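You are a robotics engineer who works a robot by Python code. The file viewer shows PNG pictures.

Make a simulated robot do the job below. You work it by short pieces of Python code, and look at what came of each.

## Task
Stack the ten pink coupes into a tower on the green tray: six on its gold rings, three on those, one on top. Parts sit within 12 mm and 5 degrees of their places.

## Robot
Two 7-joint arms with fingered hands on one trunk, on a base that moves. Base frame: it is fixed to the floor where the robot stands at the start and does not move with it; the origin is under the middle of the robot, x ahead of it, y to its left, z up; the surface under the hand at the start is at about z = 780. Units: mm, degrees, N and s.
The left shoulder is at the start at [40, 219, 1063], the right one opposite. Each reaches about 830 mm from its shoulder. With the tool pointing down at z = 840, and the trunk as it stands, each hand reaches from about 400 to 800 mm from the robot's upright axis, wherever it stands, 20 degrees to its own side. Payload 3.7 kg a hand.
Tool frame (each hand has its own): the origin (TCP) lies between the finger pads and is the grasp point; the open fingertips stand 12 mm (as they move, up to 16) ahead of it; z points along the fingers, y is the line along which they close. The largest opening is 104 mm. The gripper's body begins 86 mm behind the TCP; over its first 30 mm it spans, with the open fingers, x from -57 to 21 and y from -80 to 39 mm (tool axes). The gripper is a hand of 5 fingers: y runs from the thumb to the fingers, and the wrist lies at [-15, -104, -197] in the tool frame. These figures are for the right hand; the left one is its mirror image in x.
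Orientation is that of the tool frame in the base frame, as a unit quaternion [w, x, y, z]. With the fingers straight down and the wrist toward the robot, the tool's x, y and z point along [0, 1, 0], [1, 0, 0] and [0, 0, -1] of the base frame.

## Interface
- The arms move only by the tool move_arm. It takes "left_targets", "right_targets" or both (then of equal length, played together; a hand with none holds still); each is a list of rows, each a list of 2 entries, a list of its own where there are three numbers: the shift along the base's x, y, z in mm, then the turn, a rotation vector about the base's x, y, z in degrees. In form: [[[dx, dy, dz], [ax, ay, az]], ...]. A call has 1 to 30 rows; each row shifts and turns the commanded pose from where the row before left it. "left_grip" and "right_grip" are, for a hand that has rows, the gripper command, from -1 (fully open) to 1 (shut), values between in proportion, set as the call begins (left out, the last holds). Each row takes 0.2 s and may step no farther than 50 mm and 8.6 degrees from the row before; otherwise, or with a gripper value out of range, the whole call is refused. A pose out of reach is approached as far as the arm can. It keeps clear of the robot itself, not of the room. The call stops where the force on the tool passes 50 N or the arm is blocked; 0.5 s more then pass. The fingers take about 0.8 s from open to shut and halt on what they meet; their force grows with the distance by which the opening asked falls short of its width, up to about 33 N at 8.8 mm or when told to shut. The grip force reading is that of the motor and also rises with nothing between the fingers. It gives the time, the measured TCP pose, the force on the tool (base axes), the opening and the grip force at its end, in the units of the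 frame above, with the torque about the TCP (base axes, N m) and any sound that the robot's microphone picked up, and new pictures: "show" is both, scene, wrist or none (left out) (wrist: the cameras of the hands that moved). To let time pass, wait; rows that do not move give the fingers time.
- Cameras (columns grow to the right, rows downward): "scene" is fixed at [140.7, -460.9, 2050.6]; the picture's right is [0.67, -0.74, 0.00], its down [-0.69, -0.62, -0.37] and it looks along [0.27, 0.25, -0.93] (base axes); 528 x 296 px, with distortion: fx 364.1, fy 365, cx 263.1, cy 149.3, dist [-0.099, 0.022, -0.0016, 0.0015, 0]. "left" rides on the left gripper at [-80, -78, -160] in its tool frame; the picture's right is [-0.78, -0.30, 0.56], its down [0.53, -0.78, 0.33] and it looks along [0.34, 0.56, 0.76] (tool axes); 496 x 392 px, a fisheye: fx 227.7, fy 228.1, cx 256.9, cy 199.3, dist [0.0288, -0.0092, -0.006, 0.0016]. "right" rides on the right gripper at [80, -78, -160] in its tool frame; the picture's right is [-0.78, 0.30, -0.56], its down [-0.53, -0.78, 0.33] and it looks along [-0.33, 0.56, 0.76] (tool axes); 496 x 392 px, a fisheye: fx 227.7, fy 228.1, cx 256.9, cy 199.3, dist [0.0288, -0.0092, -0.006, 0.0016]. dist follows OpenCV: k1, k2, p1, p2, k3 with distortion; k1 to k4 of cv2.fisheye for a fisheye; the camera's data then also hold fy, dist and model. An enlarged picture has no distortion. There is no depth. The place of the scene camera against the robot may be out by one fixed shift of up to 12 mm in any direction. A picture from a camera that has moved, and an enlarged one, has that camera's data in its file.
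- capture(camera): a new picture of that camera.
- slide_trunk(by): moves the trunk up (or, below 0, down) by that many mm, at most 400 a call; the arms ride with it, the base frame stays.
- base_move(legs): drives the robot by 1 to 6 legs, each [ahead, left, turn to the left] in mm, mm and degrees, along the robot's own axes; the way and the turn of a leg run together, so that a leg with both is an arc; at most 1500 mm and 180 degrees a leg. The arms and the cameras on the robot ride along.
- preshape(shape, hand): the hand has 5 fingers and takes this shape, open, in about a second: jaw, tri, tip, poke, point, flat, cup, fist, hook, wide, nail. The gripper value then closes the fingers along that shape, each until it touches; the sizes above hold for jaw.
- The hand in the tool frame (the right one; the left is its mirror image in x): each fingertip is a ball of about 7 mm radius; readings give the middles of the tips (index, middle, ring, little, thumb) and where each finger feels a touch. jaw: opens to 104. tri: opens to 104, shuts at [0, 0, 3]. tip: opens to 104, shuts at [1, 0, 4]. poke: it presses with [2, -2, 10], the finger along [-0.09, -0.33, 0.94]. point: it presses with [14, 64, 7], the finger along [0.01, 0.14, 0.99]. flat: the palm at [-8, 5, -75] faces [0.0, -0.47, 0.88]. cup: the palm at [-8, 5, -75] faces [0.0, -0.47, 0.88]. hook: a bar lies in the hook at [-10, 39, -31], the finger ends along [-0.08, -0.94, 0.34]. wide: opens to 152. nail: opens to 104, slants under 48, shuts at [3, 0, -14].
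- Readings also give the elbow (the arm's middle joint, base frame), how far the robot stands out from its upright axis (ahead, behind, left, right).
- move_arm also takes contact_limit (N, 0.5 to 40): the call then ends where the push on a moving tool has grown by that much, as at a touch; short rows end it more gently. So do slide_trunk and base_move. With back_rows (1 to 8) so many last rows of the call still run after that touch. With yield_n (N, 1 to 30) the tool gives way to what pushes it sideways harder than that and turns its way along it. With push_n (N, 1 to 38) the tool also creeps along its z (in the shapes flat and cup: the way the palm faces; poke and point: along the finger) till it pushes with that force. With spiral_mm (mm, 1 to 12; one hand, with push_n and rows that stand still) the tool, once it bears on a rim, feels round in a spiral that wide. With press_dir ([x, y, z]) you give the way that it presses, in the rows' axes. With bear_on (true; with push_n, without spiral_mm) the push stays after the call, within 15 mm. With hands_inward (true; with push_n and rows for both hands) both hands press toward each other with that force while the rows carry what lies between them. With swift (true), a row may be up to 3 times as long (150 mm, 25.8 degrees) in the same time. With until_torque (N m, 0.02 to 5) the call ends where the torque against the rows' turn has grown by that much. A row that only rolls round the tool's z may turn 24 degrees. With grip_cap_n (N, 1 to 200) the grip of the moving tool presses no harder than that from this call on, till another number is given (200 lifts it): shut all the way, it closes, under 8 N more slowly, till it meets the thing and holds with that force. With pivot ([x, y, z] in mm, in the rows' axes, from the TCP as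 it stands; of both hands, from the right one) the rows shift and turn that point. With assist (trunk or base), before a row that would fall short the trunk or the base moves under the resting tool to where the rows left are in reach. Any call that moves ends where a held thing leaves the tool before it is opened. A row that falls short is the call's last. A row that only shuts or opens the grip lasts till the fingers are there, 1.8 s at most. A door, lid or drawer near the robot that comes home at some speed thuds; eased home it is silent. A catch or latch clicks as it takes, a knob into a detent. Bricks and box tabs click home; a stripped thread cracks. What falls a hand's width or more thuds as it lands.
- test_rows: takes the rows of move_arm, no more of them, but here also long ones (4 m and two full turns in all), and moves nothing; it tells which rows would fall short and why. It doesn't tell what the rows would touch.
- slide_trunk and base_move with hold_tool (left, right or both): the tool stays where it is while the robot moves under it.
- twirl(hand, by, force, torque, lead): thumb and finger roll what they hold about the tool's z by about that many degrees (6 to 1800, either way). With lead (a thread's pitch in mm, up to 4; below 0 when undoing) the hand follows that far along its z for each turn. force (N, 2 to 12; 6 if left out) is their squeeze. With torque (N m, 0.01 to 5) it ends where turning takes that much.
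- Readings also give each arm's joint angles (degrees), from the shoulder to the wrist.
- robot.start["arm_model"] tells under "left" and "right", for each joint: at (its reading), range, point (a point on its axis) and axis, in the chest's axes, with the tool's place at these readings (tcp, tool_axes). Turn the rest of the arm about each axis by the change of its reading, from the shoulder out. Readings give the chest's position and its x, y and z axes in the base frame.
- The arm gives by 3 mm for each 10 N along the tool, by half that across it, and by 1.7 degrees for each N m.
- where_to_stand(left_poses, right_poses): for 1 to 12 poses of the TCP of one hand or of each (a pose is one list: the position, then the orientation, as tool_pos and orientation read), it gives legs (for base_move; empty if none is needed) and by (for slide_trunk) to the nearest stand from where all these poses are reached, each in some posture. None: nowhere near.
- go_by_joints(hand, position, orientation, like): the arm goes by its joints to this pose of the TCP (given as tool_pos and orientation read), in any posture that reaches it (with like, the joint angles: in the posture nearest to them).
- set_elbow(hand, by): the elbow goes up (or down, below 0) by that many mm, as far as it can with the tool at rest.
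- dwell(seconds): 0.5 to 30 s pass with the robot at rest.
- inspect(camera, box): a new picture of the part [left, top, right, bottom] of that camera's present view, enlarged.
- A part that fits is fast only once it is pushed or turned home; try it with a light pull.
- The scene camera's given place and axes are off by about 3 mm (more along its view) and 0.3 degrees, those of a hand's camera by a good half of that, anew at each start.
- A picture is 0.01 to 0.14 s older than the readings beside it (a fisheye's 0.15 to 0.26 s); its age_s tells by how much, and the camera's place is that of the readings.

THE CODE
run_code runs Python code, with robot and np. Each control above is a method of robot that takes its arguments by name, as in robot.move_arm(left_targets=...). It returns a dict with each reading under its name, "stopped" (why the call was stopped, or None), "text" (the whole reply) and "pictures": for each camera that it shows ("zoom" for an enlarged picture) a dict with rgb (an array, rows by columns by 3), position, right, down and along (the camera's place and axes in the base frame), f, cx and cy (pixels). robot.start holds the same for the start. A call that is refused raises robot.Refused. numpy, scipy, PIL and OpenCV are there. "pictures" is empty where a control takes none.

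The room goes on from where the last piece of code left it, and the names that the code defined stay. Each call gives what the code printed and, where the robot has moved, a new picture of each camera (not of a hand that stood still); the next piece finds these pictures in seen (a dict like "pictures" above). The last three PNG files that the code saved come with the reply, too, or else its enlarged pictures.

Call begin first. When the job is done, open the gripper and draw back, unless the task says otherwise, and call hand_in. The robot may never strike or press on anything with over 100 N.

Request:
begin()

```text
The code runs in /workdir/runs/start0.
t: 0.0
left_tool_pos: [460.3, 10.7, 1076.9]
left_orientation: [0.0, 0.707, 0.707, -0.001]
left_ft_force: [0.1, 0.2, 0.5]
left_ft_torque: [0.02, 0.0, 0.03]
left_opening: 103.5
left_gripper_force: 0.1
left_shape: jaw
left_fingertips: [[-5.8, 58.4, 3.2], [11.3, 58.4, 3.9], [27.2, 60.3, -0.6], [43.4, 57.1, -19.5], [-0.3, -58.1, 1.8]]
left_joint angles: [99.1, 13.7, -59.3, 99.2, 64.4, -115.0, 72.3]
left_elbow: [345.6, 279.0, 1120.3]
right_tool_pos: [354.7, -340.5, 973.3]
right_orientation: [-0.001, 0.707, 0.707, 0.0]
right_ft_force: [-0.6, 0.0, 0.4]
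right_ft_torque: [0.01, 0.01, -0.03]
right_opening: 103.7
right_gripper_force: 0.1
right_shape: jaw
right_fingertips: [[6.7, 58.8, 2.5], [-10.7, 59.3, 4.0], [-27.9, 59.1, -0.2], [-42.9, 57.2, -18.7], [0.5, -58.6, 2.1]]
right_joint angles: [-1.2, 84.8, 31.2, 134.9, 82.1, -87.8, 42.0]
right_elbow: [57.3, -534.9, 1043.0]
trunk travel left (down, up): [-300.0, 171.0]
robot x, y, heading: [-3.4, -1.6, 0.2]
stands out: [538.0, 399.0, 343.0, 607.0]
chest position: [1.1, -1.8, 1061.7]
chest axes: [[1.0, 0.0, -0.001], [0.0, 1.0, 0.0017], [0.001, -0.0017, 1.0]]
at 0 s; pictures: scene, right, left
```

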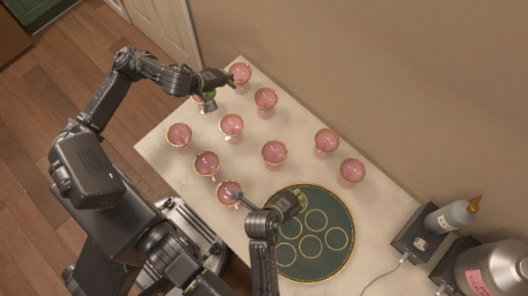

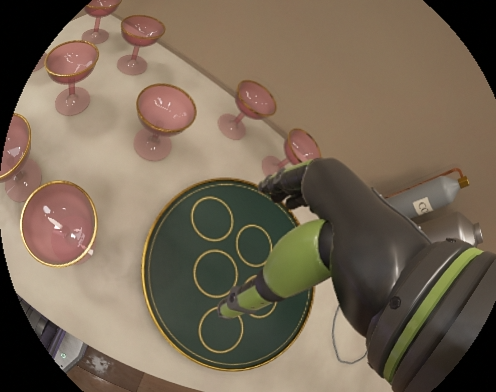

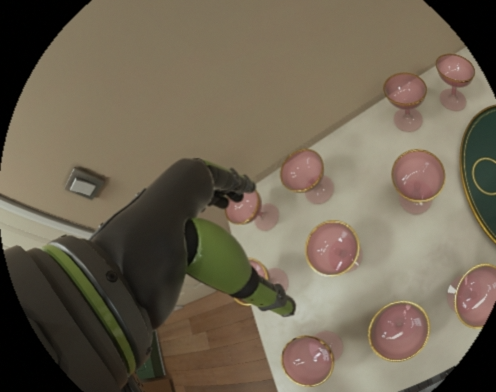

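```python
import numpy as np, cv2, json
from PIL import Image
s=robot.start
print(s.keys())
for k,v in s['pictures'].items():
    print(k,{a:b for a,b in v.items() if a!='rgb'})
print(s['arm_model'])
r1=robot.inspect(camera='scene',box=[150,50,310,220])
print({a:b for a,b in r1['pictures']['zoom'].items() if a!='rgb'}, r1['pictures']['zoom']['rgb'].shape)
print(r1['text'])
r2=robot.inspect(camera='scene',box=[240,110,400,296])
```

```text
dict_keys(['stopped', 'text', 't', 'left_tool_pos', 'left_orientation', 'left_ft_force', 'left_ft_torque', 'left_opening', 'left_gripper_force', 'left_shape', 'left_fingertips', 'left_joint angles', 'left_elbow', 'right_tool_pos', 'right_orientation', 'right_ft_force', 'right_ft_torque', 'right_opening', 'right_gripper_force', 'right_shape', 'right_fingertips', 'right_joint angles', 'right_elbow', 'trunk travel left (down, up)', 'robot x, y, heading', 'stands out', 'chest position', 'chest axes', 'pictures', 'arm_model'])
scene {'position': array([ 140.7, -460.9, 2050.6]), 'right': array([ 0.6708, -0.7416,  0.    ]), 'down': array([-0.6895, -0.6237, -0.3682]), 'along': array([ 0.273 ,  0.247 , -0.9298]), 'f': 364.1, 'cx': 263.1, 'cy': 149.3, 'fy': 365.0, 'dist': array([-0.099 ,  0.022 , -0.0016,  0.0015,  0.    ]), 'model': 'radial', 'age_s': 0.124}
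right {'position': array([ 277. , -260.8, 1133. ]), 'right': array([ 0.2972, -0.7775,  0.5543]), 'down': array([-0.7768, -0.5344, -0.3331]), 'along': array([ 0.5552, -0.3316, -0.7627]), 'f': 227.7, 'cx': 256.9, 'cy': 199.3, 'fy': 228.1, 'dist': array([ 0.0288, -0.0092, -0.006 ,  0.0016]), 'model': 'fisheye', 'age_s': 0.193}
left {'position': array([ 384.8,  -70.5, 1237.1]), 'right': array([-0.2977, -0.7757, -0.5565]), 'down': array([-0.777 ,  0.5355, -0.3307]), 'along': array([ 0.5545,  0.3339, -0.7622]), 'f': 227.7, 'cx': 256.9, 'cy': 199.3, 'fy': 228.1, 'dist': array([ 0.0288, -0.0092, -0.006 ,  0.0016]), 'model': 'fisheye', 'age_s': 0.232}
{'left': {'at': [99.07, 13.74, -59.32, 99.17, 64.36, -115.02, 72.27], 'range': [[-66.0, 170.0], [-23.0, 147.0], [-147.0, 147.0], [2.0, 144.0], [-164.0, 164.0], [-115.0, 115.0], [-172.0, 172.0]], 'point': [[39.0, 152.4, 0.4], [39.0, 220.9, 0.3], [130.3, 243.6, 14.9], [345.6, 279.7, 59.8], [361.8, 200.9, 111.9], [355.1, 29.4, 212.7], [388.2, 29.3, 168.8]], 'axis': [[0.0, -1.0, 0.0017], [-0.1586, 0.0017, 0.9873], [-0.9591, -0.2377, -0.1537], [0.256, -0.497, -0.8291], [0.0337, 0.8617, -0.5062], [-0.7602, -0.3067, -0.5728], [-0.6022, 0.0017, 0.7983]], 'slides': [False, False, False, False, False, False, False], 'tcp': [459.6, 13.9, 15.6], 'tool_axes': [[-0.0008, 1.0, -0.0027], [1.0, 0.0008, 0.0005], [0.0005, -0.0027, -1.0]]}, 'right': {'at': [-1.21, 84.82, 31.16, 134.89, 82.09, -87.8, 42.02], 'range': [[-66.0, 170.0], [-23.0, 147.0], [-147.0, 147.0], [2.0, 144.0], [-164.0, 164.0], [-115.0, 115.0], [-172.0, 172.0]], 'point': [[39.0, -148.8, 0.9], [39.0, -217.3, 1.0], [38.8, -312.1, -7.4], [55.7, -534.2, -17.1], [125.5, -486.1, 27.6], [247.9, -352.6, 110.2], [281.1, -352.7, 66.4]], 'axis': [[0.0, -1.0, 0.0017], [-0.9998, 0.0, 0.0201], [-0.0018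, -0.9961, -0.0885], [-0.5001, -0.0758, 0.8626], [0.6147, 0.6705, 0.4153], [0.5353, -0.7414, 0.4047], [0.6025, -0.0007, -0.7981]], 'slides': [False, False, False, False, False, False, False], 'tcp': [352.5, -337.9, -86.9], 'tool_axes': [[-0.0013, 1.0, -0.0019], [1.0, 0.0013, 0.0009], [0.0009, -0.0019, -1.0]]}}
{'position': array([ 140.7, -460.9, 2050.6]), 'right': array([ 0.6708, -0.7416,  0.    ]), 'down': array([-0.6895, -0.6237, -0.3682]), 'along': array([ 0.273 ,  0.247 , -0.9298]), 'f': 625.8, 'cx': 322.3, 'cy': 173.0, 'age_s': 0.124} (296, 528, 3)
1.72 times; it has an f, cx and cy of its own
at 0 s; pictures: 002_zoom.png, 003_zoom.png
```

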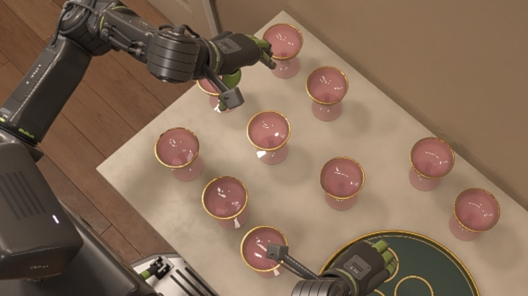

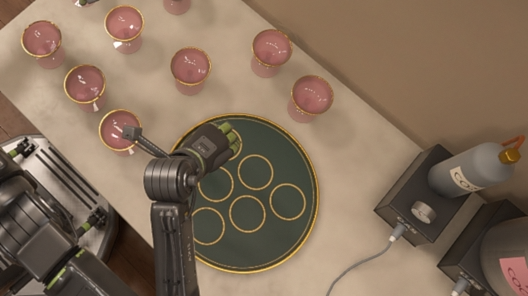

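```python
from scipy.spatial.transform import Rotation as Rot
from scipy.optimize import least_squares
def camR(c):
    M=np.array([c['right'],c['down'],c['along']],float)
    U,S,Vt=np.linalg.svd(M); return U@Vt
def proj(c,P):
    P=np.atleast_2d(np.array(P,float)); Q=(P-c['position'])@camR(c).T
    fx=c['f']; fy=c.get('fy',fx); m=c.get('model')
    if m=='fisheye':
        r=np.hypot(Q[:,0],Q[:,1]); th=np.arctan2(r,Q[:,2]); k=c['dist']
        td=th*(1+k[0]*th**2+k[1]*th**4+k[2]*th**6+k[3]*th**8)
        x=td*Q[:,0]/np.maximum(r,1e-9); y=td*Q[:,1]/np.maximum(r,1e-9)
    else:
        x=Q[:,0]/Q[:,2]; y=Q[:,1]/Q[:,2]
        if m=='radial':
            k1,k2,p1,p2,k3=c['dist']; r2=x*x+y*y; g=1+k1*r2+k2*r2**2+k3*r2**3
            x,y=x*g+2*p1*x*y+p2*(r2+2*x*x), y*g+p1*(r2+2*y*y)+2*p2*x*y
    return np.c_[c['cx']+fx*x,c['cy']+fy*y]
def rays(c,uv):
    uv=np.atleast_2d(np.array(uv,float)); fx=c['f']; fy=c.get('fy',fx); m=c.get('model')
    x=(uv[:,0]-c['cx'])/fx; y=(uv[:,1]-c['cy'])/fy
    if m=='fisheye':
        td=np.hypot(x,y); th=td.copy(); k=c['dist']
        for i in range(20): th=td/(1+k[0]*th**2+k[1]*th**4+k[2]*th**6+k[3]*th**8)
        d=np.c_[np.sin(th)*x/np.maximum(td,1e-9),np.sin(th)*y/np.maximum(td,1e-9),np.cos(th)]
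    else:
        if m=='radial':
            k1,k2,p1,p2,k3=c['dist']; x0,y0=x.copy(),y.copy()
            for i in range(20):
                r2=x*x+y*y; g=1+k1*r2+k2*r2**2+k3*r2**3
                x,y=(x0-2*p1*x*y-p2*(r2+2*x*x))/g,(y0-p1*(r2+2*y*y)-2*p2*x*y)/g
        d=np.c_[x,y,np.ones_like(x)]
    d=d@camR(c); return d/np.linalg.norm(d,axis=1)[:,None]
def onz(c,uv,z):
    d=rays(c,uv); t=(z-c['position'][2])/d[:,2]; return c['position']+d*t[:,None]
def tri(obs):
    A=np.zeros((3,3)); b=np.zeros(3)
    for c,uv in obs:
        d=rays(c,uv)[0]; M=np.eye(3)-np.outer(d,d); A+=M; b+=M@c['position']
    p=np.linalg.solve(A,b); return p,[np.round(proj(c,p)[0]-uv,1) for c,uv in obs]
np.set_printoptions(precision=1,suppress=True,linewidth=160)
P0=s['pictures']
print(tri([(P0['scene'],[274,152]),(P0['right'],[166,108]),(P0['left'],[418,175])]))
print(tri([(P0['scene'],[232,124]),(P0['right'],[72,62]),(P0['left'],[333,248])]))
print(tri([(P0['right'],[153,145]),(P0['left'],[416,200])]))
z1=robot.inspect(camera='right',box=[0,10,130,130])['pictures']['zoom']
z2=robot.inspect(camera='right',box=[110,60,330,190])['pictures']['zoom']
z3=robot.inspect(camera='right',box=[130,170,330,380])['pictures']['zoom']
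for z in (z1,z2,z3): print({a:b for a,b in z.items() if a!='rgb'},z['rgb'].shape)
```

```text
(array([ 503. , -186.3,  881.4]), [array([0.5, 0. ]), array([-0.2, -0.8]), array([0.3, 1.1])])
(array([482.7,  -3.9, 872.9]), [array([0.5, 0.8]), array([-0.1, -0.7]), array([-1.5,  0.4])])
(array([ 501.6, -187.1,  778. ]), [array([-1.4,  0.5]), array([ 0.1, -1.4])])
{'position': array([ 277. , -260.8, 1133. ]), 'right': array([ 0.3, -0.8,  0.6]), 'down': array([-0.8, -0.5, -0.3]), 'along': array([ 0.6, -0.3, -0.8]), 'f': 276.1, 'cx': 592.0, 'cy': 592.0, 'age_s': 0.193} (496, 496, 3)
{'position': array([ 277. , -260.8, 1133. ]), 'right': array([ 0.3, -0.8,  0.6]), 'down': array([-0.8, -0.5, -0.3]), 'along': array([ 0.6, -0.3, -0.8]), 'f': 397.1, 'cx': 345.7, 'cy': 419.7, 'age_s': 0.193} (496, 496, 3)
{'position': array([ 277. , -260.8, 1133. ]), 'right': array([ 0.3, -0.8,  0.6]), 'down': array([-0.8, -0.5, -0.3]), 'along': array([ 0.6, -0.3, -0.8]), 'f': 382.4, 'cx': 322.4, 'cy': 54.6, 'age_s': 0.193} (496, 496, 3)
at 0 s; pictures: 004_zoom.png, 005_zoom.png, 006_zoom.png
```

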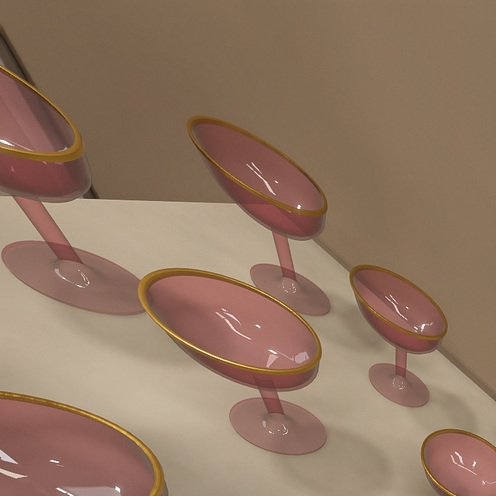

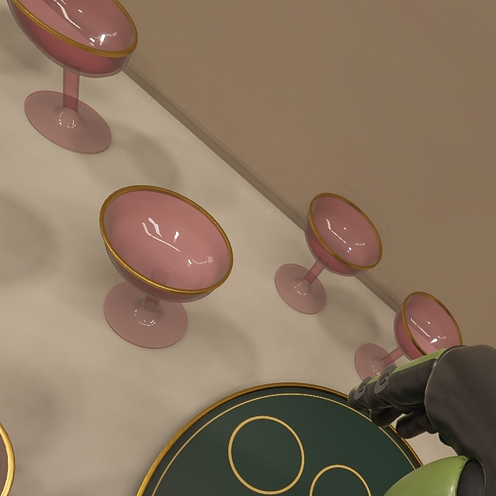

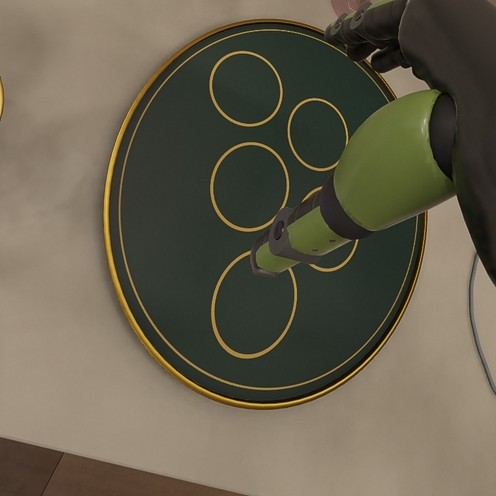

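```python
from scipy.ndimage import map_coordinates
def circ(p,n=72,tilt=(0,0)):
    a=np.linspace(0,2*np.pi,n,endpoint=False)
    dx=p[3]*np.cos(a); dy=p[3]*np.sin(a)
    return np.c_[p[0]+dx,p[1]+dy,p[2]+tilt[0]*dx+tilt[1]*dy]
def zoom(cam,c,pts,pad=6):
    uv=proj(c,pts); H,W=c['rgb'].shape[:2]
    l,t=np.floor(uv.min(0)-pad); r,b=np.ceil(uv.max(0)+pad)
    box=[int(max(l,0)),int(max(t,0)),int(min(r,W)),int(min(b,H))]
    return robot.inspect(camera=cam,box=box)['pictures']['zoom']
def goldmap(rgb):
    f=rgb.astype(float); return (f[...,1]-f[...,2])/(f[...,0]+f[...,1]+f[...,2]+60)*3
def edgepts(c,p,w=6,n=90,th=0.36,tilt=(0,0)):
    G=goldmap(c['rgb']); uv=proj(c,circ(p,n,tilt)); tg=np.roll(uv,-1,0)-np.roll(uv,1,0)
    nm=np.c_[tg[:,1],-tg[:,0]]; nm/=np.linalg.norm(nm,axis=1)[:,None]
    sc=c['f']/np.linalg.norm(np.array(p[:3])-c['position']); wp=max(w*sc,3)
    t=np.arange(-wp,wp+.01,.25); out=[]; H,W=G.shape
    for q,m in zip(uv,nm):
        L=q+t[:,None]*m
        if L.min()<0 or L[:,0].max()>W-1 or L[:,1].max()>H-1: continue
        g=map_coordinates(G,[L[:,1],L[:,0]],order=1); i=g.argmax()
        if g[i]<th: continue
        lev=(g[i]+max(np.percentile(g,25),0))/2; a=i; b=i
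        if g[i]-np.percentile(g,25)<0.1: continue
        while a>0 and g[a-1]>lev: a-=1
        while b<len(g)-1 and g[b+1]>lev: b+=1
        if a==0 or b==len(g)-1: continue
        ww=g[a:b+1]-lev; out.append((L[a:b+1]*ww[:,None]).sum(0)/ww.sum())
    return np.array(out).reshape(-1,2)
def cres(c,e,p,tilt=(0,0)):
    uv=proj(c,circ(p,120,tilt)); d=np.linalg.norm(e[:,None]-uv[None],axis=2); i=d.argmin(1)
    tg=np.roll(uv,-1,0)-np.roll(uv,1,0); nm=np.c_[tg[:,1],-tg[:,0]]; nm/=np.linalg.norm(nm,axis=1)[:,None]
    sc=c['f']/np.linalg.norm(np.array(p[:3])-c['position'])
    return ((e-uv[i])*nm[i]).sum(1)/sc
def fitc(views,p,free=(0,1,2,3),ws=(10,5,3.5),th=0.36):
    p=np.array(p,float); free=list(free)
    for w in ws:
        E=[edgepts(c,p,w,th=th) for c in views]
        def f(x):
            q=p.copy(); q[free]=x
            return np.concatenate([cres(c,e,q) for c,e in zip(views,E) if len(e)])
        if sum(len(e) for e in E)<8: return None,None,None
        o=least_squares(f,p[free],loss='cauchy',f_scale=0.7); p[free]=o.x
    return p,[len(e) for e in E],round(float(np.median(np.abs(o.fun))),2)
def draw(c,circles,name,pts=None,k=1):
    im=cv2.resize(np.ascontiguousarray(c['rgb']),None,fx=k,fy=k,interpolation=cv2.INTER_CUBIC)
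    for p in circles:
        for u in proj(c,circ(p,48)): cv2.circle(im,(int(round((u[0]+.5)*k-.5)),int(round((u[1]+.5)*k-.5))),1,(0,255,255),-1)
    if pts is not None:
        for u in proj(c,pts): cv2.circle(im,(int(round((u[0]+.5)*k-.5)),int(round((u[1]+.5)*k-.5))),2,(255,0,0),-1)
    if name: Image.fromarray(im).save(name)
    return im
px=[[240,72],[265,97],[232,124],[179,133],[206,163],[229,192],[274,152],[327,140],[352,170],[203,96]]
C0=onz(P0['scene'],px,880); print(C0)
Z0={}
for i,cc in enumerate(C0):
    p=np.r_[cc,45]; V=[]
    for cam in ('scene','left','right'):
        uv=proj(P0[cam],cc)[0]
        if cam!='scene' and (np.hypot(uv[0]-257,uv[1]-199)>215 or not(10<uv[1]<380)): continue
        V.append(zoom(cam,P0[cam],circ(np.r_[cc,62])))
    Z0[i]=V
    print(i,len(V),fitc(V,p))
    for v in V: print('    ',fitc([v],p,free=(0,1,3)))
Image.fromarray(Z0[6][0]['rgb']).save('a.png')
```

```text
[[ 658.8  126.   880. ]
 [ 641.9  -16.9  880. ]
 [ 481.8   -3.   880. ]
 [ 330.4  112.5  880. ]
 [ 316.2  -38.9  880. ]
 [ 296.  -168.   880. ]
 [ 502.3 -184.5  880. ]
 [ 660.4 -292.4  880. ]
 [ 631.1 -424.8  880. ]
 [ 492.   156.   880. ]]
0 2 (array([657.6, 124.3, 880.7,  44.1]), [74, 54], 0.22)
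     (array([657.8, 124.9, 880. ,  44.1]), [74], 0.11)
     (array([658.3, 124.3, 880. ,  44.3]), [54], 0.11)
1 3 (array([638.5, -24.2, 886.3,  43.8]), [90, 90, 68], 0.3)
     (array([641.3, -21.8, 880. ,  44.1]), [90], 0.14)
     (array([642.6, -23. , 880. ,  44.3]), [90], 0.06)
     (array([648.1, -18.1, 880. ,  45. ]), [63], 0.17)
2 2 (array([480. ,  -6.6, 886.3,  43.5]), [87, 90], 0.23)
     (array([481.6,  -3.9, 880. ,  44. ]), [88], 0.18)
     (array([482. ,  -5.6, 880. ,  44.2]), [90], 0.16)
3 2 (array([326.6, 108.5, 877.7,  43.8]), [86, 60], 0.57)
     (array([326.5, 108.4, 880. ,  44.2]), [85], 0.21)
     (array([326. , 106.4, 880. ,  44.3]), [90], 0.22)
4 2 (array([316.1, -43.5, 883.3,  43.8]), [89, 33], 0.28)
     (array([316.5, -42.2, 880. ,  44. ]), [88], 0.16)
     (array([316.1, -44.6, 880. ,  44.3]), [72], 0.31)
5 2 (array([ 294.5, -172.3,  880.5,   44.1]), [70, 38], 0.32)
     (array([ 294.4, -171.7,  880. ,   43.9]), [70], 0.14)
     (array([ 294.6, -172.6,  880. ,   44.6]), [41], 0.36)
6 3 (array([ 503.8, -187.3,  884.5,   44. ]), [90, 90, 90], 0.42)
     (array([ 504.1, -185.9,  880. ,   44.1]), [90], 0.07)
     (array([ 506. , -188.9,  880. ,   44.2]), [90], 0.18)
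     (array([ 507.9, -186.1,  880. ,   45. ]), [90], 0.09)
7 3 (array([ 659.3, -293. ,  884.2,   44. ]), [90, 90, 90], 0.6)
     (array([ 659.7, -292.7,  880. ,   44.1]), [90], 0.08)
     (array([ 662.8, -295.5,  880. ,   44.5]), [90], 0.16)
     (array([ 666.6, -294.7,  880. ,   45.2]), [90], 0.2)
8 2 (array([ 628.2, -427.2,  886.3,   43.9]), [90, 65], 0.11)
     (array([ 630.9, -427.1,  880. ,   44.1]), [90], 0.05)
     (array([ 637.2, -431.6,  880. ,   45.3]), [64], 0.12)
9 2 (array([496.1, 158.6, 890.3,  43. ]), [15, 34], 0.11)
     (array([501.8, 164.6, 880. ,  45.8]), [18], 0.4)
     (array([499.5, 165.4, 880. ,  44.2]), [34], 0.09)
at 0 s; pictures: a.png
```

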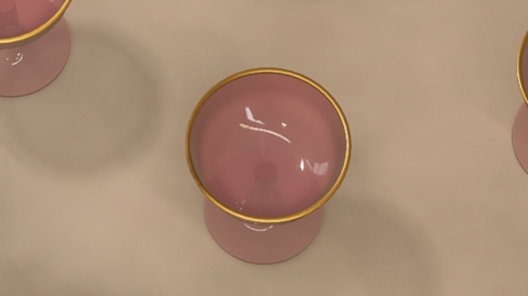

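```python
S=dict(s)
def upd(r):
    global S
    S.update({k:v for k,v in r.items() if k!='pictures'})
    if r.get('stopped'): print('STOPPED:',r['stopped'])
    for l in r['text'].split('\n'):
        if any(w in l.lower() for w in ('sound','heard','short','thud','clink')): print('  !',l)
    return r
def q2R(q): return Rot.from_quat([q[1],q[2],q[3],q[0]])
def R2q(R):
    q=R.as_quat(); return [float(q[3]),float(q[0]),float(q[1]),float(q[2])]
DOWN=Rot.from_matrix(np.array([[0,1,0],[1,0,0],[0,0,-1]]).T)
def ori(yaw): return Rot.from_euler('z',yaw,degrees=True)*DOWN
def pose(h='right'): return np.array(S[h+'_tool_pos']),q2R(S[h+'_orientation'])
def mkrows(p0,R0,p1,R1,step=35,astep=7,ease=True):
    d=np.array(p1,float)-p0; a=(R1*R0.inv()).as_rotvec(degrees=True)
    n=max(np.linalg.norm(d)/step,np.linalg.norm(a)/astep,1e-6)
    if n<=1: w=np.array([1.])
    elif not ease: w=np.ones(int(np.ceil(n)))
    elif n<=1.5: w=np.ones(2)
    else: w=np.r_[.5,np.ones(int(np.ceil(n-1))),.5]
    w=w/w.sum()
    return [[(d*k).tolist(),(a*k).tolist()] for k in w]
def st(h='right'):
    p,R=pose(h); e=(R*DOWN.inv()).as_euler('xyz',degrees=True)
    print(h,'t',S['t'],'p',p,'rpy',e,'F',S[h+'_ft_force'],'T',S[h+'_ft_torque'],'open',S[h+'_opening'],'gf',S[h+'_gripper_force'],'J',S[h+'_joint angles'],'el',S[h+'_elbow'])
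def go(p,R=None,h='right',step=35,astep=7,**kw):
    p0,R0=pose(h); R=R0 if R is None else R
    rows=mkrows(p0,R0,p,R,step,astep)
    while rows:
        r=upd(robot.move_arm(**{h+'_targets':rows[:30]},**kw)); rows=rows[30:]
        if r['stopped']: break
    return r
r=upd(robot.slide_trunk(by=80)); print(r['text'])
p0,R0=pose('left')
print(robot.test_rows(left_targets=mkrows(p0,R0,[380,420,1100],ori(20)))['text'])
```

```text
t: 1.5
left_tool_pos: [462.1, 10.4, 1155.6]
left_orientation: [-0.001, 0.707, 0.707, -0.001]
left_ft_force: [0.1, -0.2, -0.2]
left_ft_torque: [-0.02, -0.03, -0.02]
left_opening: 103.5
left_gripper_force: 0.0
left_shape: jaw
left_fingertips: [[-5.8, 58.4, 3.2], [11.3, 58.4, 3.9], [27.2, 60.3, -0.6], [43.4, 57.1, -19.5], [-0.3, -58.1, 1.8]]
left_joint angles: [99.0, 13.8, -59.4, 99.3, 64.4, -115.1, 72.3]
left_elbow: [346.2, 280.3, 1202.3]
right_tool_pos: [354.5, -340.8, 1052.1]
right_orientation: [-0.003, 0.707, 0.707, 0.0]
right_ft_force: [0.3, -0.1, 0.0]
right_ft_torque: [0.01, 0.0, 0.01]
right_opening: 103.7
right_gripper_force: 0.0
right_shape: jaw
right_fingertips: [[6.7, 58.8, 2.5], [-10.7, 59.3, 4.0], [-27.9, 59.1, -0.2], [-42.9, 57.2, -18.7], [0.5, -58.6, 2.1]]
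right_joint angles: [-1.4, 84.6, 31.4, 134.9, 82.1, -87.9, 42.0]
right_elbow: [57.7, -535.2, 1125.7]
trunk travel left (down, up): [-380.0, 91.0]
robot x, y, heading: [-3.4, -1.6, 0.2]
stands out: [538.0, 357.0, 343.0, 608.0]
chest position: [2.1, -2.1, 1141.6]
chest axes: [[1.0, 0.0, -0.0015], [0.0, 1.0, 0.0017], [0.0015, -0.0017, 1.0]]
every row is in reach
left fingertips at the last pose, as now bent (base frame): [[435.0, 435.0, 1099.0], [430.0, 452.0, 1098.0], [425.0, 468.0, 1102.0], [417.0, 481.0, 1121.0], [323.0, 401.0, 1100.0]]
at 2 s; pictures: scene, right, left
```

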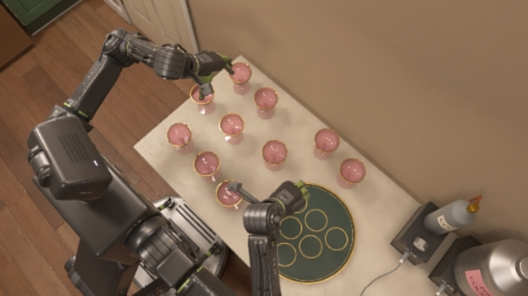

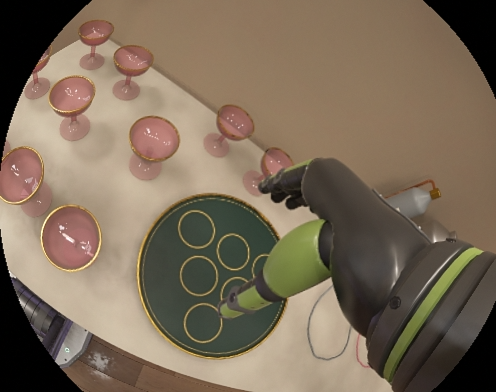

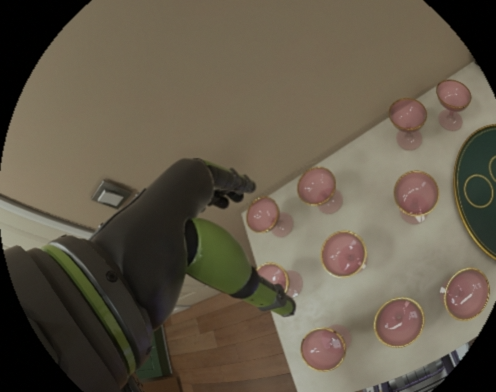

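```python
np.set_printoptions(precision=2,suppress=True,linewidth=170)
go([400,420,1120],ori(10),h='left'); st('left')
p0,R0=pose()
print(robot.test_rows(right_targets=mkrows(p0,R0,[420,-620,1060],ori(0)))['text'])
for pp in ([657,124,875],[500,165,875],[326,108,875],[316,-43,875],[295,-172,875],[628,-427,875],[430,-400,1100],[430,-400,1160]):
    for yaw in (0,30,60):
        print(pp,yaw,robot.test_rows(right_targets=mkrows(p0,R0,pp,ori(yaw),step=50,astep=8))['text'].split('right fingertips')[0][:300])
```

```text
left t 5.1 p [ 399.6  420.8 1121.8] rpy [-0.1  -0.24  9.66] F [-1.1, -0.2, -0.6] T [0.0, 0.0, -0.03] open 103.5 gf 0.0 J [105.0, 86.5, -69.3, 114.1, 83.2, -92.1, 35.3] el [76.2, 535.7, 1162.2]
every row is in reach
right fingertips at the last pose, as now bent (base frame): [[478.0, -613.0, 1057.0], [479.0, -630.0, 1056.0], [479.0, -647.0, 1060.0], [477.0, -662.0, 1079.0], [361.0, -619.0, 1058.0]]
[657, 124, 875] 0 right hand would fall short: row 13 (row 13: joint 2 at its end (1 is at the shoulder); short by 4.0 mm and 0.0 degrees; the last pose is in reach with the trunk moved by -50.0 mm; with assist the robot looks for a place from which the rows are in reach)

[657, 124, 875] 30 every row is in reach

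[657, 124, 875] 60 right hand would fall short: row 13 (row 13: the arm is stretched; short by 21.0 mm and 2.0 degrees; no clear posture reaches the last pose from here; it does with the base 100.0 mm ahead and 0.0 to the left; it does with the tool turned by [8.0, -29.0, 0.0] degrees about the base axes; with assist 
[500, 165, 875] 0 every row is in reach

[500, 165, 875] 30 every row is in reach

[500, 165, 875] 60 every row is in reach

[326, 108, 875] 0 right hand would fall short: row 3, 4, 5, 6, 7, 8, 9, 10 (row 3: joint 4 at its end (1 is at the shoulder); short by 38.0 mm and 0.0 degrees; another posture of the arm reaches the last pose; with assist the robot looks for a place from which the rows are in reach)

[326, 108, 875] 30 right hand would fall short: row 3, 4, 5, 6, 7, 8 (row 3: joint 4 at its end (1 is at the shoulder); short by 26.0 mm and 1.0 degrees; another posture of the arm reaches the last pose; with assist the robot looks for a place from which the rows are in reach)

[326, 108, 875] 60 right hand would fall short: row 3, 4, 5, 6, 10, 11 (row 3: joint 4 at its end (1 is at the shoulder); short by 10.0 mm and 1.0 degrees; another posture of the arm reaches the last pose; with assist the robot looks for a place from which the rows are in reach)

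[316, -43, 875] 0 right hand would fall short: row 3, 4, 5, 6, 7, 8 (row 3: joint 4 at its end (1 is at the shoulder); short by 53.0 mm and 0.0 degrees; another posture of the arm reaches the last pose; with assist the robot looks for a place from which the rows are in reach)

[316, -43, 875] 30 right hand would fall short: row 3, 4, 5, 6, 7, 8 (row 3: joint 4 at its end (1 is at the shoulder); short by 40.0 mm and 3.0 degrees; another posture of the arm reaches the last pose; with assist the robot looks for a place from which the rows are in reach)

[316, -43, 875] 60 right hand would fall short: row 4, 5, 6, 7, 8 (row 4: joint 4 at its end (1 is at the shoulder); short by 43.0 mm and 7.0 degrees; another posture of the arm reaches the last pose; with assist the robot looks for a place from which the rows are in reach)

[295, -172, 875] 0 right hand would fall short: row 3, 4, 5, 6, 7 (row 3: joint 4 at its end (1 is at the shoulder); short by 45.0 mm and 0.0 degrees; the last pose is in reach with the trunk moved by -250.0 mm; with assist the robot looks for a place from which the rows are in reach)

[295, -172, 875] 30 right hand would fall short: row 3, 4, 5, 6, 7 (row 3: joint 4 at its end (1 is at the shoulder); short by 32.0 mm and 4.0 degrees; the last pose is in reach with the trunk moved by -250.0 mm; with assist the robot looks for a place from which the rows are in reach)

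[295, -172, 875] 60 right hand would fall short: row 6 (row 6: joint 4 at its end (1 is at the shoulder); short by 33.0 mm and 7.0 degrees; another posture of the arm reaches the last pose; with assist the robot looks for a place from which the rows are in reach)

[628, -427, 875] 0 every row is in reach

[628, -427, 875] 30 every row is in reach

[628, -427, 875] 60 right hand would fall short: row 9 (row 9: the arm is stretched; short by 17.0 mm and 3.0 degrees; no clear posture reaches the last pose from here; it does with the base 100.0 mm ahead and 0.0 to the left; it does with the tool turned by [-15.0, -26.0, 0.0] degrees about the base axes; with assist 
[430, -400, 1100] 0 every row is in reach

[430, -400, 1100] 30 every row is in reach

[430, -400, 1100] 60 every row is in reach

[430, -400, 1160] 0 every row is in reach

[430, -400, 1160] 30 every row is in reach

[430, -400, 1160] 60 every row is in reach
at 5 s; pictures: scene, left
```

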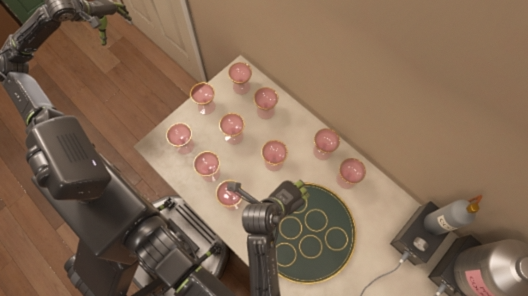

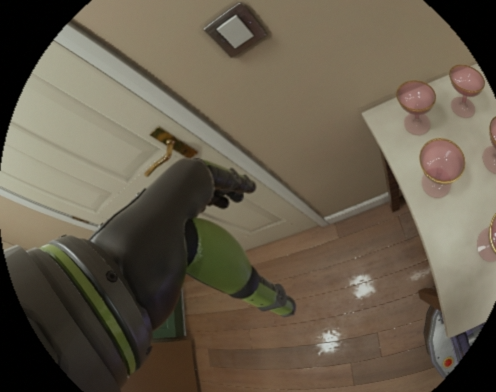

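```python
cr=robot.capture(camera='right')['pictures']['right']
TRAY=np.array([400,-420,785.])
VA=zoom('right',cr,circ(np.r_[TRAY,175])); crA=cr
go([400,-600,1060],ori(0)); st()
robot.dwell(seconds=0.5)
cs=robot.capture(camera='scene')['pictures']['scene']; cr=robot.capture(camera='right')['pictures']['right']
print(onz(cs,[[290,229],[315,220],[310,247],[336,239],[284,255],[300,200]],785))
VS=zoom('scene',cs,circ(np.r_[TRAY,175])); VB=zoom('right',cr,circ(np.r_[TRAY,175])); crB=cr
Image.fromarray(VS['rgb']).save('a.png'); Image.fromarray(VA['rgb']).save('b.png'); Image.fromarray(VB['rgb']).save('c.png')
```

```text
right t 8.1 p [ 399.9 -598.2 1060.1] rpy [-0.08 -0.08  0.16] F [-0.6, -0.1, 0.5] T [-0.03, 0.02, -0.02] open 103.7 gf 0.1 J [2.3, 80.5, 32.8, 83.4, 82.5, -86.8, -11.9] el [57.0, -537.6, 1103.0]
[[ 355.25 -392.13  785.  ]
 [ 437.34 -436.72  785.  ]
 [ 354.37 -482.92  785.  ]
 [ 434.8  -532.58  785.  ]
 [ 275.06 -434.43  785.  ]
 [ 456.87 -351.63  785.  ]]
at 9 s; pictures: scene, right, a.png, b.png, c.png
```

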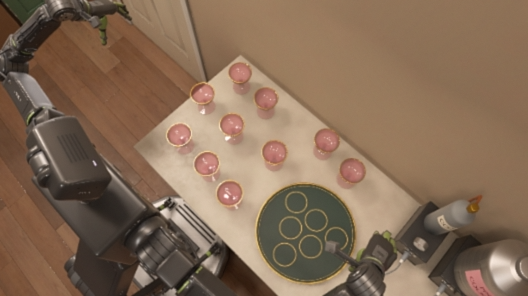

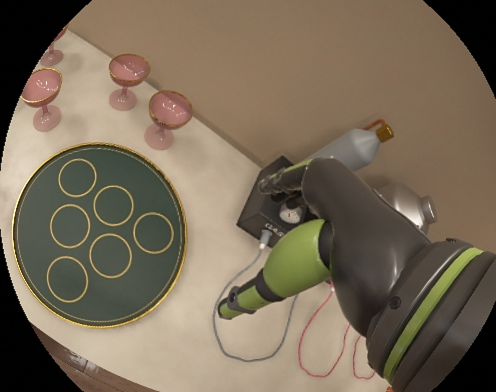

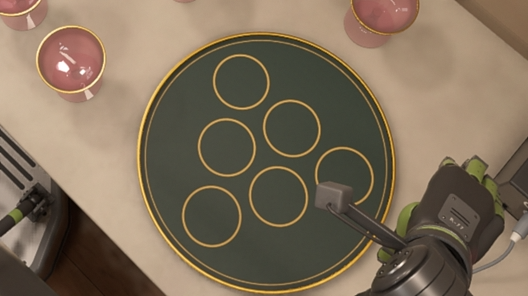

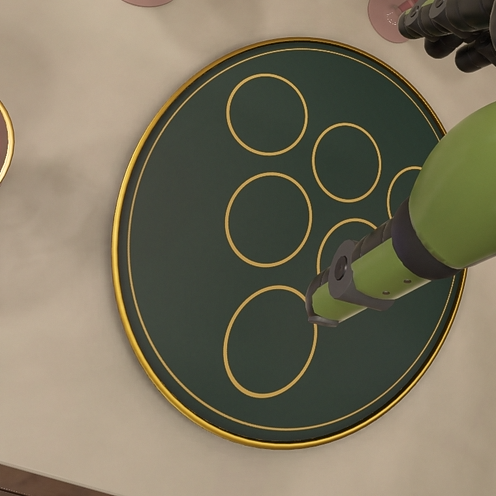

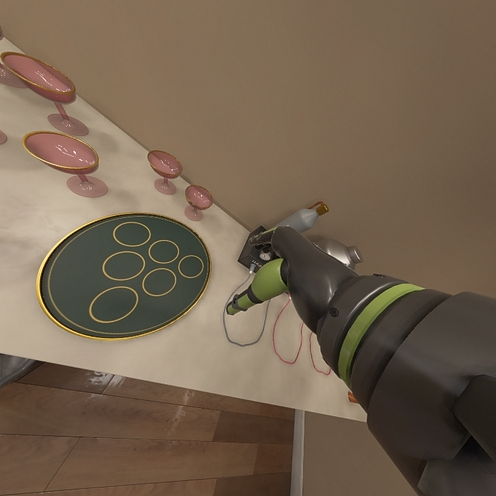

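```python
RG0=onz(VS,[[240,81],[291,127],[343,175],[226,146],[278,196],[212,215]],785)
RG=[]
for g in RG0:
    VB=zoom('right',crB,circ(np.r_[g,50]))
    p=np.r_[g,38]
    a=fitc([VA,VB,z3],p); print('wrist',a)
    RG.append(a[0])
    for v in (VS,VA,VB,z3): print('    ',fitc([v],np.r_[g[:2],786,38],free=(0,1,3)))
RG=np.array(RG)
from scipy.spatial.distance import cdist
print(cdist(RG[:,:2],RG[:,:2]))
```

```text
wrist (array([ 444.13, -348.85,  786.56,   37.9 ]), [72, 89, 81], 0.49)
     (None, None, None)
     (array([ 444.15, -348.56,  786.  ,   36.94]), [70], 1.17)
     (array([ 444.28, -348.64,  786.  ,   37.96]), [88], 0.03)
     (array([ 443.07, -347.43,  786.  ,   36.23]), [83], 0.17)
wrist (array([ 441.13, -442.28,  787.26,   37.8 ]), [78, 90, 65], 0.5)
     (None, None, None)
     (array([ 440.66, -441.96,  786.  ,   36.11]), [80], 0.21)
     (array([ 441.46, -442.06,  786.  ,   37.95]), [90], 0.02)
     (array([ 440.09, -440.84,  786.  ,   36.08]), [65], 0.26)
wrist (array([ 437.84, -535.23,  789.11,   37.66]), [26, 90, 0], 0.04)
     (None, None, None)
     (array([ 437.8 , -535.59,  786.  ,   36.3 ]), [26], 0.13)
     (array([ 438.72, -535.35,  786.  ,   37.94]), [90], 0.02)
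     (None, None, None)
wrist (array([ 361.86, -392.78,  785.94,   37.84]), [72, 81, 59], 0.4)
     (None, None, None)
     (array([ 360.81, -392.6 ,  786.  ,   37.34]), [75], 0.48)
     (array([ 361.9 , -392.79,  786.  ,   37.86]), [80], 0.04)
     (array([ 360.43, -391.61,  786.  ,   36.39]), [58], 0.25)
wrist (array([ 358.84, -486.35,  788.87,   37.61]), [24, 90, 14], 0.04)
     (None, None, None)
     (array([ 357.36, -486.43,  786.  ,   37.13]), [30], 0.45)
     (array([ 359.1 , -486.13,  786.  ,   37.87]), [90], 0.02)
     (array([ 356.56, -485.95,  786.  ,   38.39]), [15], 0.52)
wrist (array([ 279.62, -437.07,  785.8 ,   37.92]), [31, 75, 13], 0.16)
     (None, None, None)
     (array([ 279.07, -437.19,  786.  ,   37.77]), [35], 0.12)
     (array([ 279.74, -437.11,  786.  ,   37.86]), [75], 0.04)
     (array([ 278.65, -434.22,  786.  ,   38.13]), [24], 0.74)
[[  0.    93.48 186.49  93.27 161.8  186.67]
 [ 93.48   0.    93.02  93.46  93.35 161.59]
 [186.49  93.02   0.   161.45  92.91 186.2 ]
 [ 93.27  93.46 161.45   0.    93.61  93.4 ]
 [161.8   93.35  92.91  93.61   0.    93.29]
 [186.67 161.59 186.2   93.4   93.29   0.  ]]
at 9 s; pictures: 072_zoom.png, 073_zoom.png, 074_zoom.png
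```

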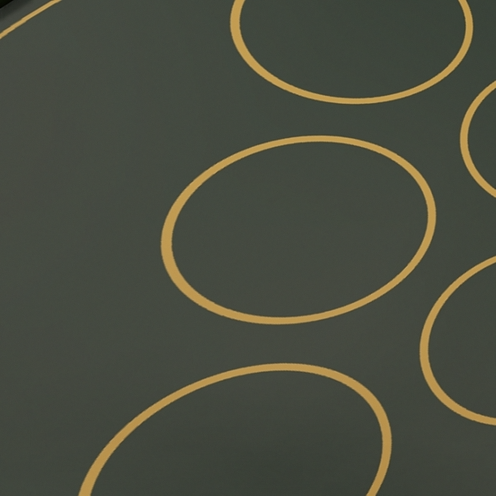

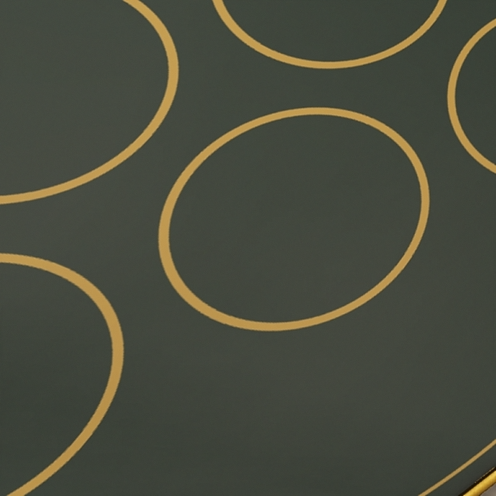

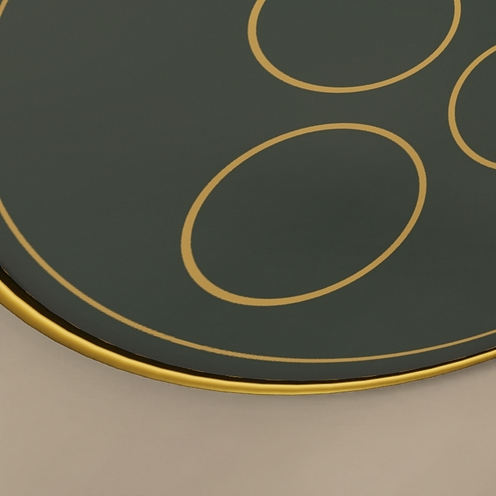

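```python
RINGS=np.array([[444.2,-348.6],[441.2,-442.0],[438.4,-535.4],[361.6,-392.7],[358.7,-486.2],[279.5,-437.1]])
V8=zoom('right',crB,np.r_[circ([628,-427,886,55]),circ([628,-427,780,45])],pad=2)
V7=zoom('right',crB,np.r_[circ([659,-293,886,55]),circ([659,-293,780,45])],pad=2)
p8=fitc([V8,Z0[8][1]],[628,-427,886,43.8]); p7=fitc([V7,Z0[7][2]],[659,-293,886,43.8]); print(p8,p7)
p=fitc([V7],[659,-293,885,43.8],free=(0,1,2))[0]; print(p)
draw(V7,[p,[p[0],p[1],p[2]-104,35],[p[0],p[1],p[2]-20,40],[p[0],p[1],p[2]-35,28]],'a.png',k=2,pts=[[p[0],p[1],p[2]-k] for k in range(0,111,10)])
p=fitc([z2],[638,-24,885,43.8],free=(0,1,2))[0]; print(p)
im=draw(z2,[p,[p[0],p[1],p[2]-104,35],[p[0],p[1],p[2]-20,40]],None,k=4,pts=[[p[0],p[1],p[2]-k] for k in range(0,111,10)])
Image.fromarray(im[:700,:700]).save('b.png')
Image.fromarray(V8['rgb']).save('c.png')
```

```text
(array([ 633.08, -428.56,  883.57,   44.33]), [90, 64], 0.28) (array([ 661.03, -294.03,  883.92,   44.37]), [88, 90], 0.28)
[ 657.63 -296.31  887.61   43.8 ]
[631.5  -27.94 890.81  43.8 ]
at 9 s; pictures: a.png, b.png, c.png
```

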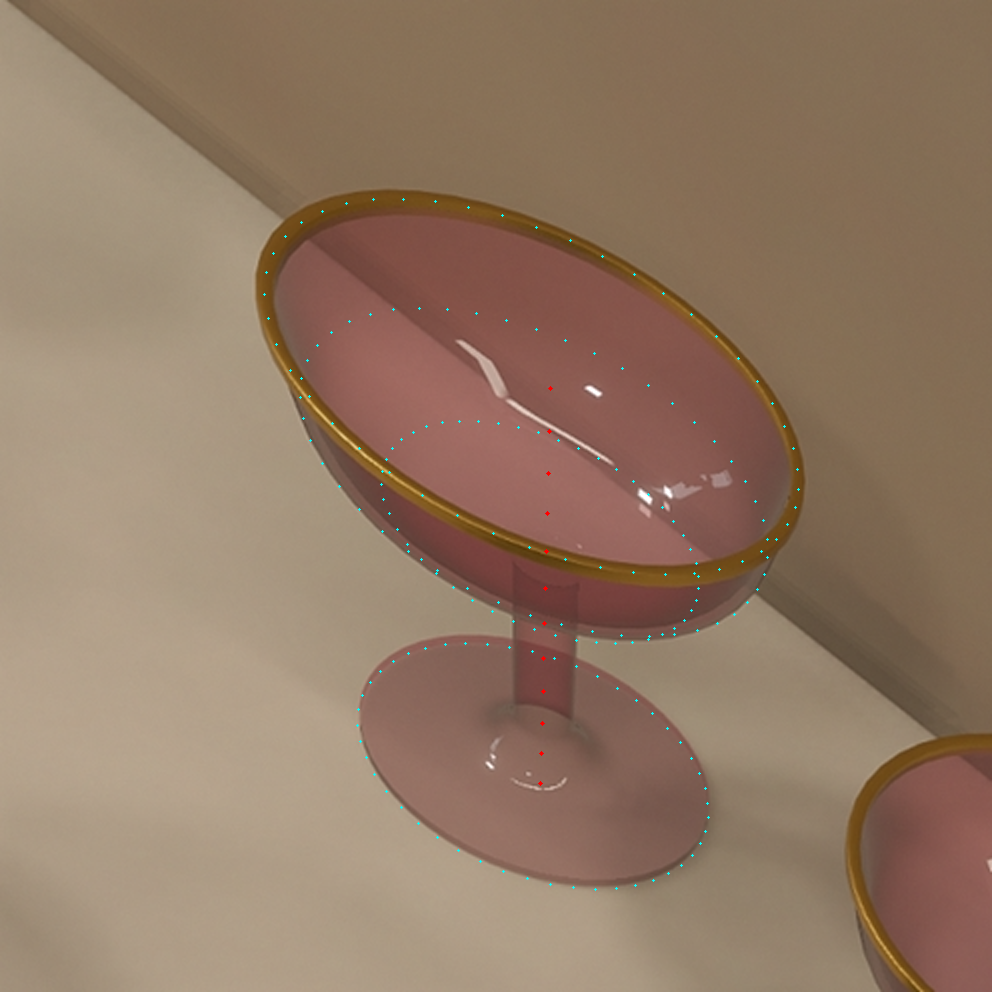

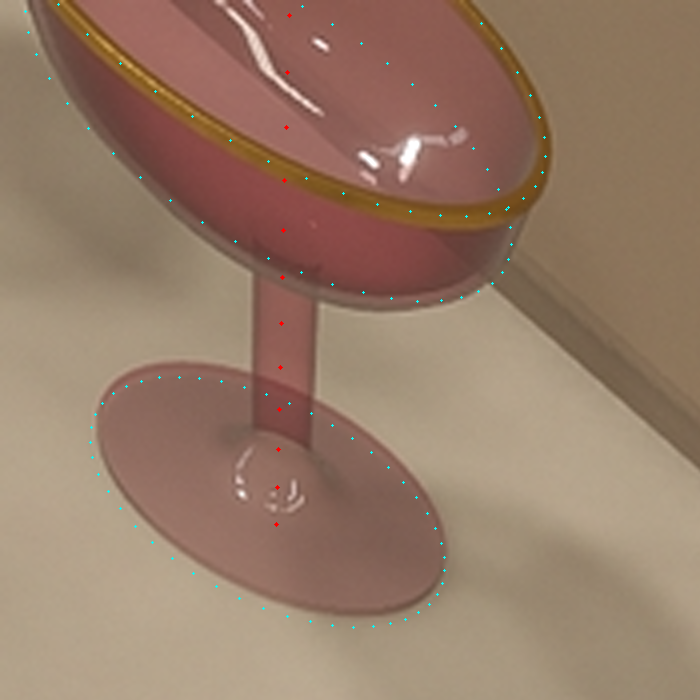

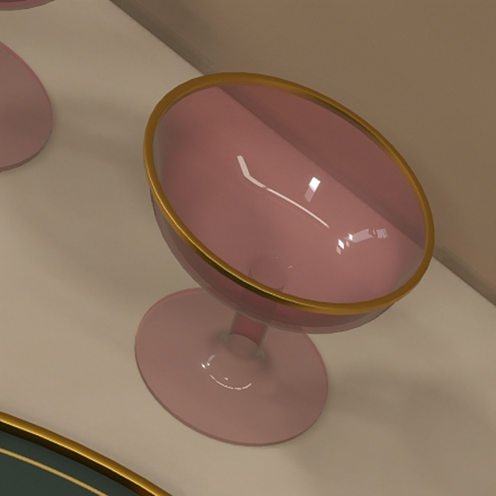

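```python
go([500,-190,1000],ori(15)); st()
for sh in ('tip','tri'):
    r=upd(robot.preshape(shape=sh,hand='right')); print(sh,r['right_fingertips'],r['right_opening'])
for g in (-0.75,-1):
    r=upd(robot.move_arm(right_targets=[[[0,0,0],[0,0,0]]],right_grip=g)); print(g,r['right_fingertips'],r['right_opening'])
print(r['text'])
```

```text
right t 12.6 p [ 501.3 -192.4  999.5] rpy [ 0.09  0.07 14.79] F [0.8, 0.4, 0.6] T [0.02, -0.02, 0.01] open 103.7 gf 0.1 J [-42.2, 137.0, 38.3, 113.9, 83.4, -38.4, 56.1] el [213.6, -426.6, 1311.2]
tip [[0.2, 57.8, 2.7], [-9.6, -2.7, -43.2], [-24.9, -6.8, -51.4], [-37.1, -7.9, -56.4], [0.5, -58.6, 2.1]] 103.6
tri [[9.0, 58.6, 2.6], [-9.0, 52.9, 4.0], [-25.4, -7.2, -55.1], [-36.8, -8.1, -61.7], [-0.6, -60.5, 1.7]] 98.7
-0.75 [[8.8, 51.6, 3.8], [-9.1, 52.7, 3.2], [-25.4, -7.2, -55.1], [-36.8, -8.1, -61.7], [0.0, -53.7, 3.2]] 88.7
-1 [[9.1, 59.6, 2.8], [-9.0, 59.5, 3.2], [-25.4, -7.2, -55.1], [-36.8, -8.1, -61.7], [0.4, -58.9, 1.9]] 104.0
t: 16.0
left_tool_pos: [400.0, 421.8, 1120.6]
left_orientation: [0.002, 0.644, 0.765, 0.0]
left_ft_force: [0.2, 0.2, -0.4]
left_mean force: [0.16, 0.0, 0.16]
left_ft_torque: [-0.01, -0.02, 0.01]
left_opening: 103.5
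left_gripper_force: 0.1
left_shape: jaw
left_fingertips: [[-5.8, 58.4, 3.2], [11.3, 58.4, 3.9], [27.2, 60.3, -0.6], [43.4, 57.1, -19.5], [-0.3, -58.1, 1.8]]
left_joint angles: [104.9, 86.5, -69.4, 114.0, 83.2, -92.0, 35.3]
left_elbow: [76.2, 535.7, 1162.2]
right_tool_pos: [501.4, -192.3, 999.6]
right_orientation: [0.0, 0.611, 0.792, 0.001]
right_ft_force: [-0.3, 0.4, 0.7]
right_mean force: [0.04, 0.08, -0.17]
right_ft_torque: [-0.01, -0.03, -0.01]
right_opening: 104.0
right_gripper_force: 0.1
right_shape: tri
right_fingertips: [[9.1, 59.6, 2.8], [-9.0, 59.5, 3.2], [-25.4, -7.2, -55.1], [-36.8, -8.1, -61.7], [0.4, -58.9, 1.9]]
right_joint angles: [-42.2, 137.0, 38.3, 113.9, 83.4, -38.4, 56.1]
right_elbow: [213.6, -426.6, 1311.2]
right joints allow a turn about the tool's z of: [60.0, -100.0]
trunk travel left (down, up): [-380.0, 91.0]
robot x, y, heading: [-3.4, -1.6, 0.2]
stands out: [579.0, 356.0, 600.0, 504.0]
chest position: [0.3, 0.6, 1142.5]
chest axes: [[1.0, 0.0, -0.0012], [0.0, 1.0, -0.0009], [0.0012, 0.0009, 1.0]]
at 16 s; pictures: scene, right
```

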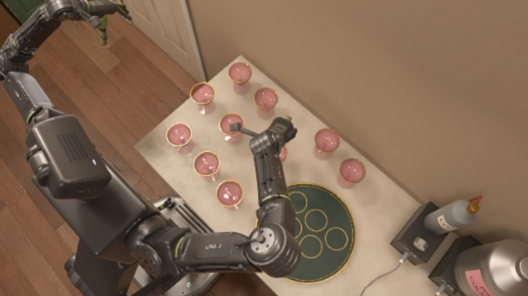

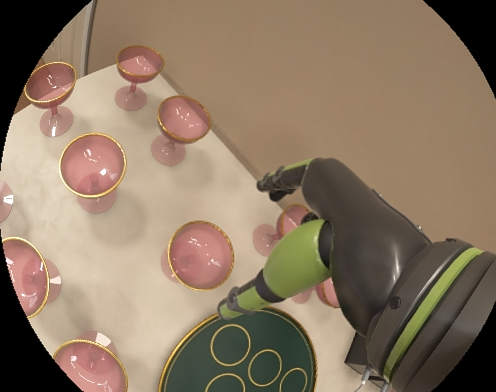

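```python
CUP={0:[657.6,124.3],1:[640,-23],2:[481,-6],3:[326,108],4:[316,-43.5],5:[294.5,-172],6:[504,-187.5],7:[661,-294],8:[633,-428.5],9:[499,163]}
ZR=884.; RR=44.3
CAL=[]
def settle(t=0.5): return upd(robot.dwell(seconds=t))
def cap(cam='right'):
    r=robot.capture(camera=cam); return r['pictures'][cam]
def visible(c,p,lim=62):
    Q=(circ(p,12)-c['position'])@camR(c).T; th=np.degrees(np.arctan2(np.hypot(Q[:,0],Q[:,1]),Q[:,2])); uv=proj(c,circ(p,12))
    return th.max()<lim and uv[:,1].min()>0 and uv[:,1].max()<391 and uv[:,0].min()>0 and np.mean((uv[:,0]>255)&(uv[:,1]>160))<0.3
def calview():
    settle(); c=cap(); p,R=pose(); got=[]
    for i,xy in CUP.items():
        q=np.r_[xy,ZR,RR]
        if visible(c,q):
            v=zoom('right',c,circ(np.r_[xy,ZR,54]),pad=2); f=fitc([v],q,free=(0,1,3))
            if f[0] is not None and f[1][0]>60 and f[2]<0.35:
                e=edgepts(v,f[0],3.5); CAL.append(dict(i=i,v=v,e=e,p=p,R=R)); got.append((i,f[0].round(1).tolist(),f[1][0],f[2]))
    print(p,got)
calview()
for pp,yaw in (([505,-188,940],15),([505,-188,950],60),([505,-188,950],-32),([560,-330,990],-32),([560,-330,990],30)):
    go(pp,ori(yaw)); calview()
st()
```

```text
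[ 501.4 -192.3  999.6] [(0, [656.1, 123.3, 884.0, 44.3], 86, 0.27), (1, [640.2, -23.3, 884.0, 44.1], 90, 0.1), (6, [503.3, -188.1, 884.0, 44.0], 90, 0.06)]
[ 504.1 -187.7  940.3] [(0, [656.0, 124.8, 884.0, 44.7], 68, 0.33), (1, [640.3, -22.7, 884.0, 44.5], 90, 0.13), (6, [502.6, -188.3, 884.0, 44.3], 80, 0.05)]
[ 503.6 -188.3  950.9] [(0, [657.8, 127.1, 884.0, 44.8], 90, 0.21), (2, [479.7, -3.6, 884.0, 44.5], 90, 0.3), (4, [314.6, -43.5, 884.0, 44.3], 61, 0.3), (6, [503.9, -187.5, 884.0, 44.4], 87, 0.1), (9, [497.9, 167.8, 884.0, 44.8], 90, 0.29)]
[ 504.9 -186.4  949.3] [(1, [640.4, -22.2, 884.0, 44.3], 74, 0.12), (6, [502.8, -188.0, 884.0, 44.4], 76, 0.05)]
[ 560.  -328.7  988.8] [(7, [658.3, -294.4, 884.0, 44.2], 90, 0.03)]
[ 560.3 -331.3  990.7] [(0, [656.9, 125.4, 884.0, 44.8], 66, 0.26), (1, [641.1, -21.6, 884.0, 44.4], 90, 0.2), (6, [503.5, -187.6, 884.0, 44.2], 90, 0.19)]
right t 30.4 p [ 560.3 -331.3  990.7] rpy [ 0.07 -0.36 30.  ] F [0.8, 0.2, -0.1] T [0.06, -0.01, -0.02] open 103.9 gf 0.0 J [-55.4, 122.3, 47.8, 86.1, 117.7, -43.2, -14.4] el [197.4, -479.9, 1235.5]
at 30 s; pictures: scene, right, 118_zoom.png, 119_zoom.png, 120_zoom.png
```

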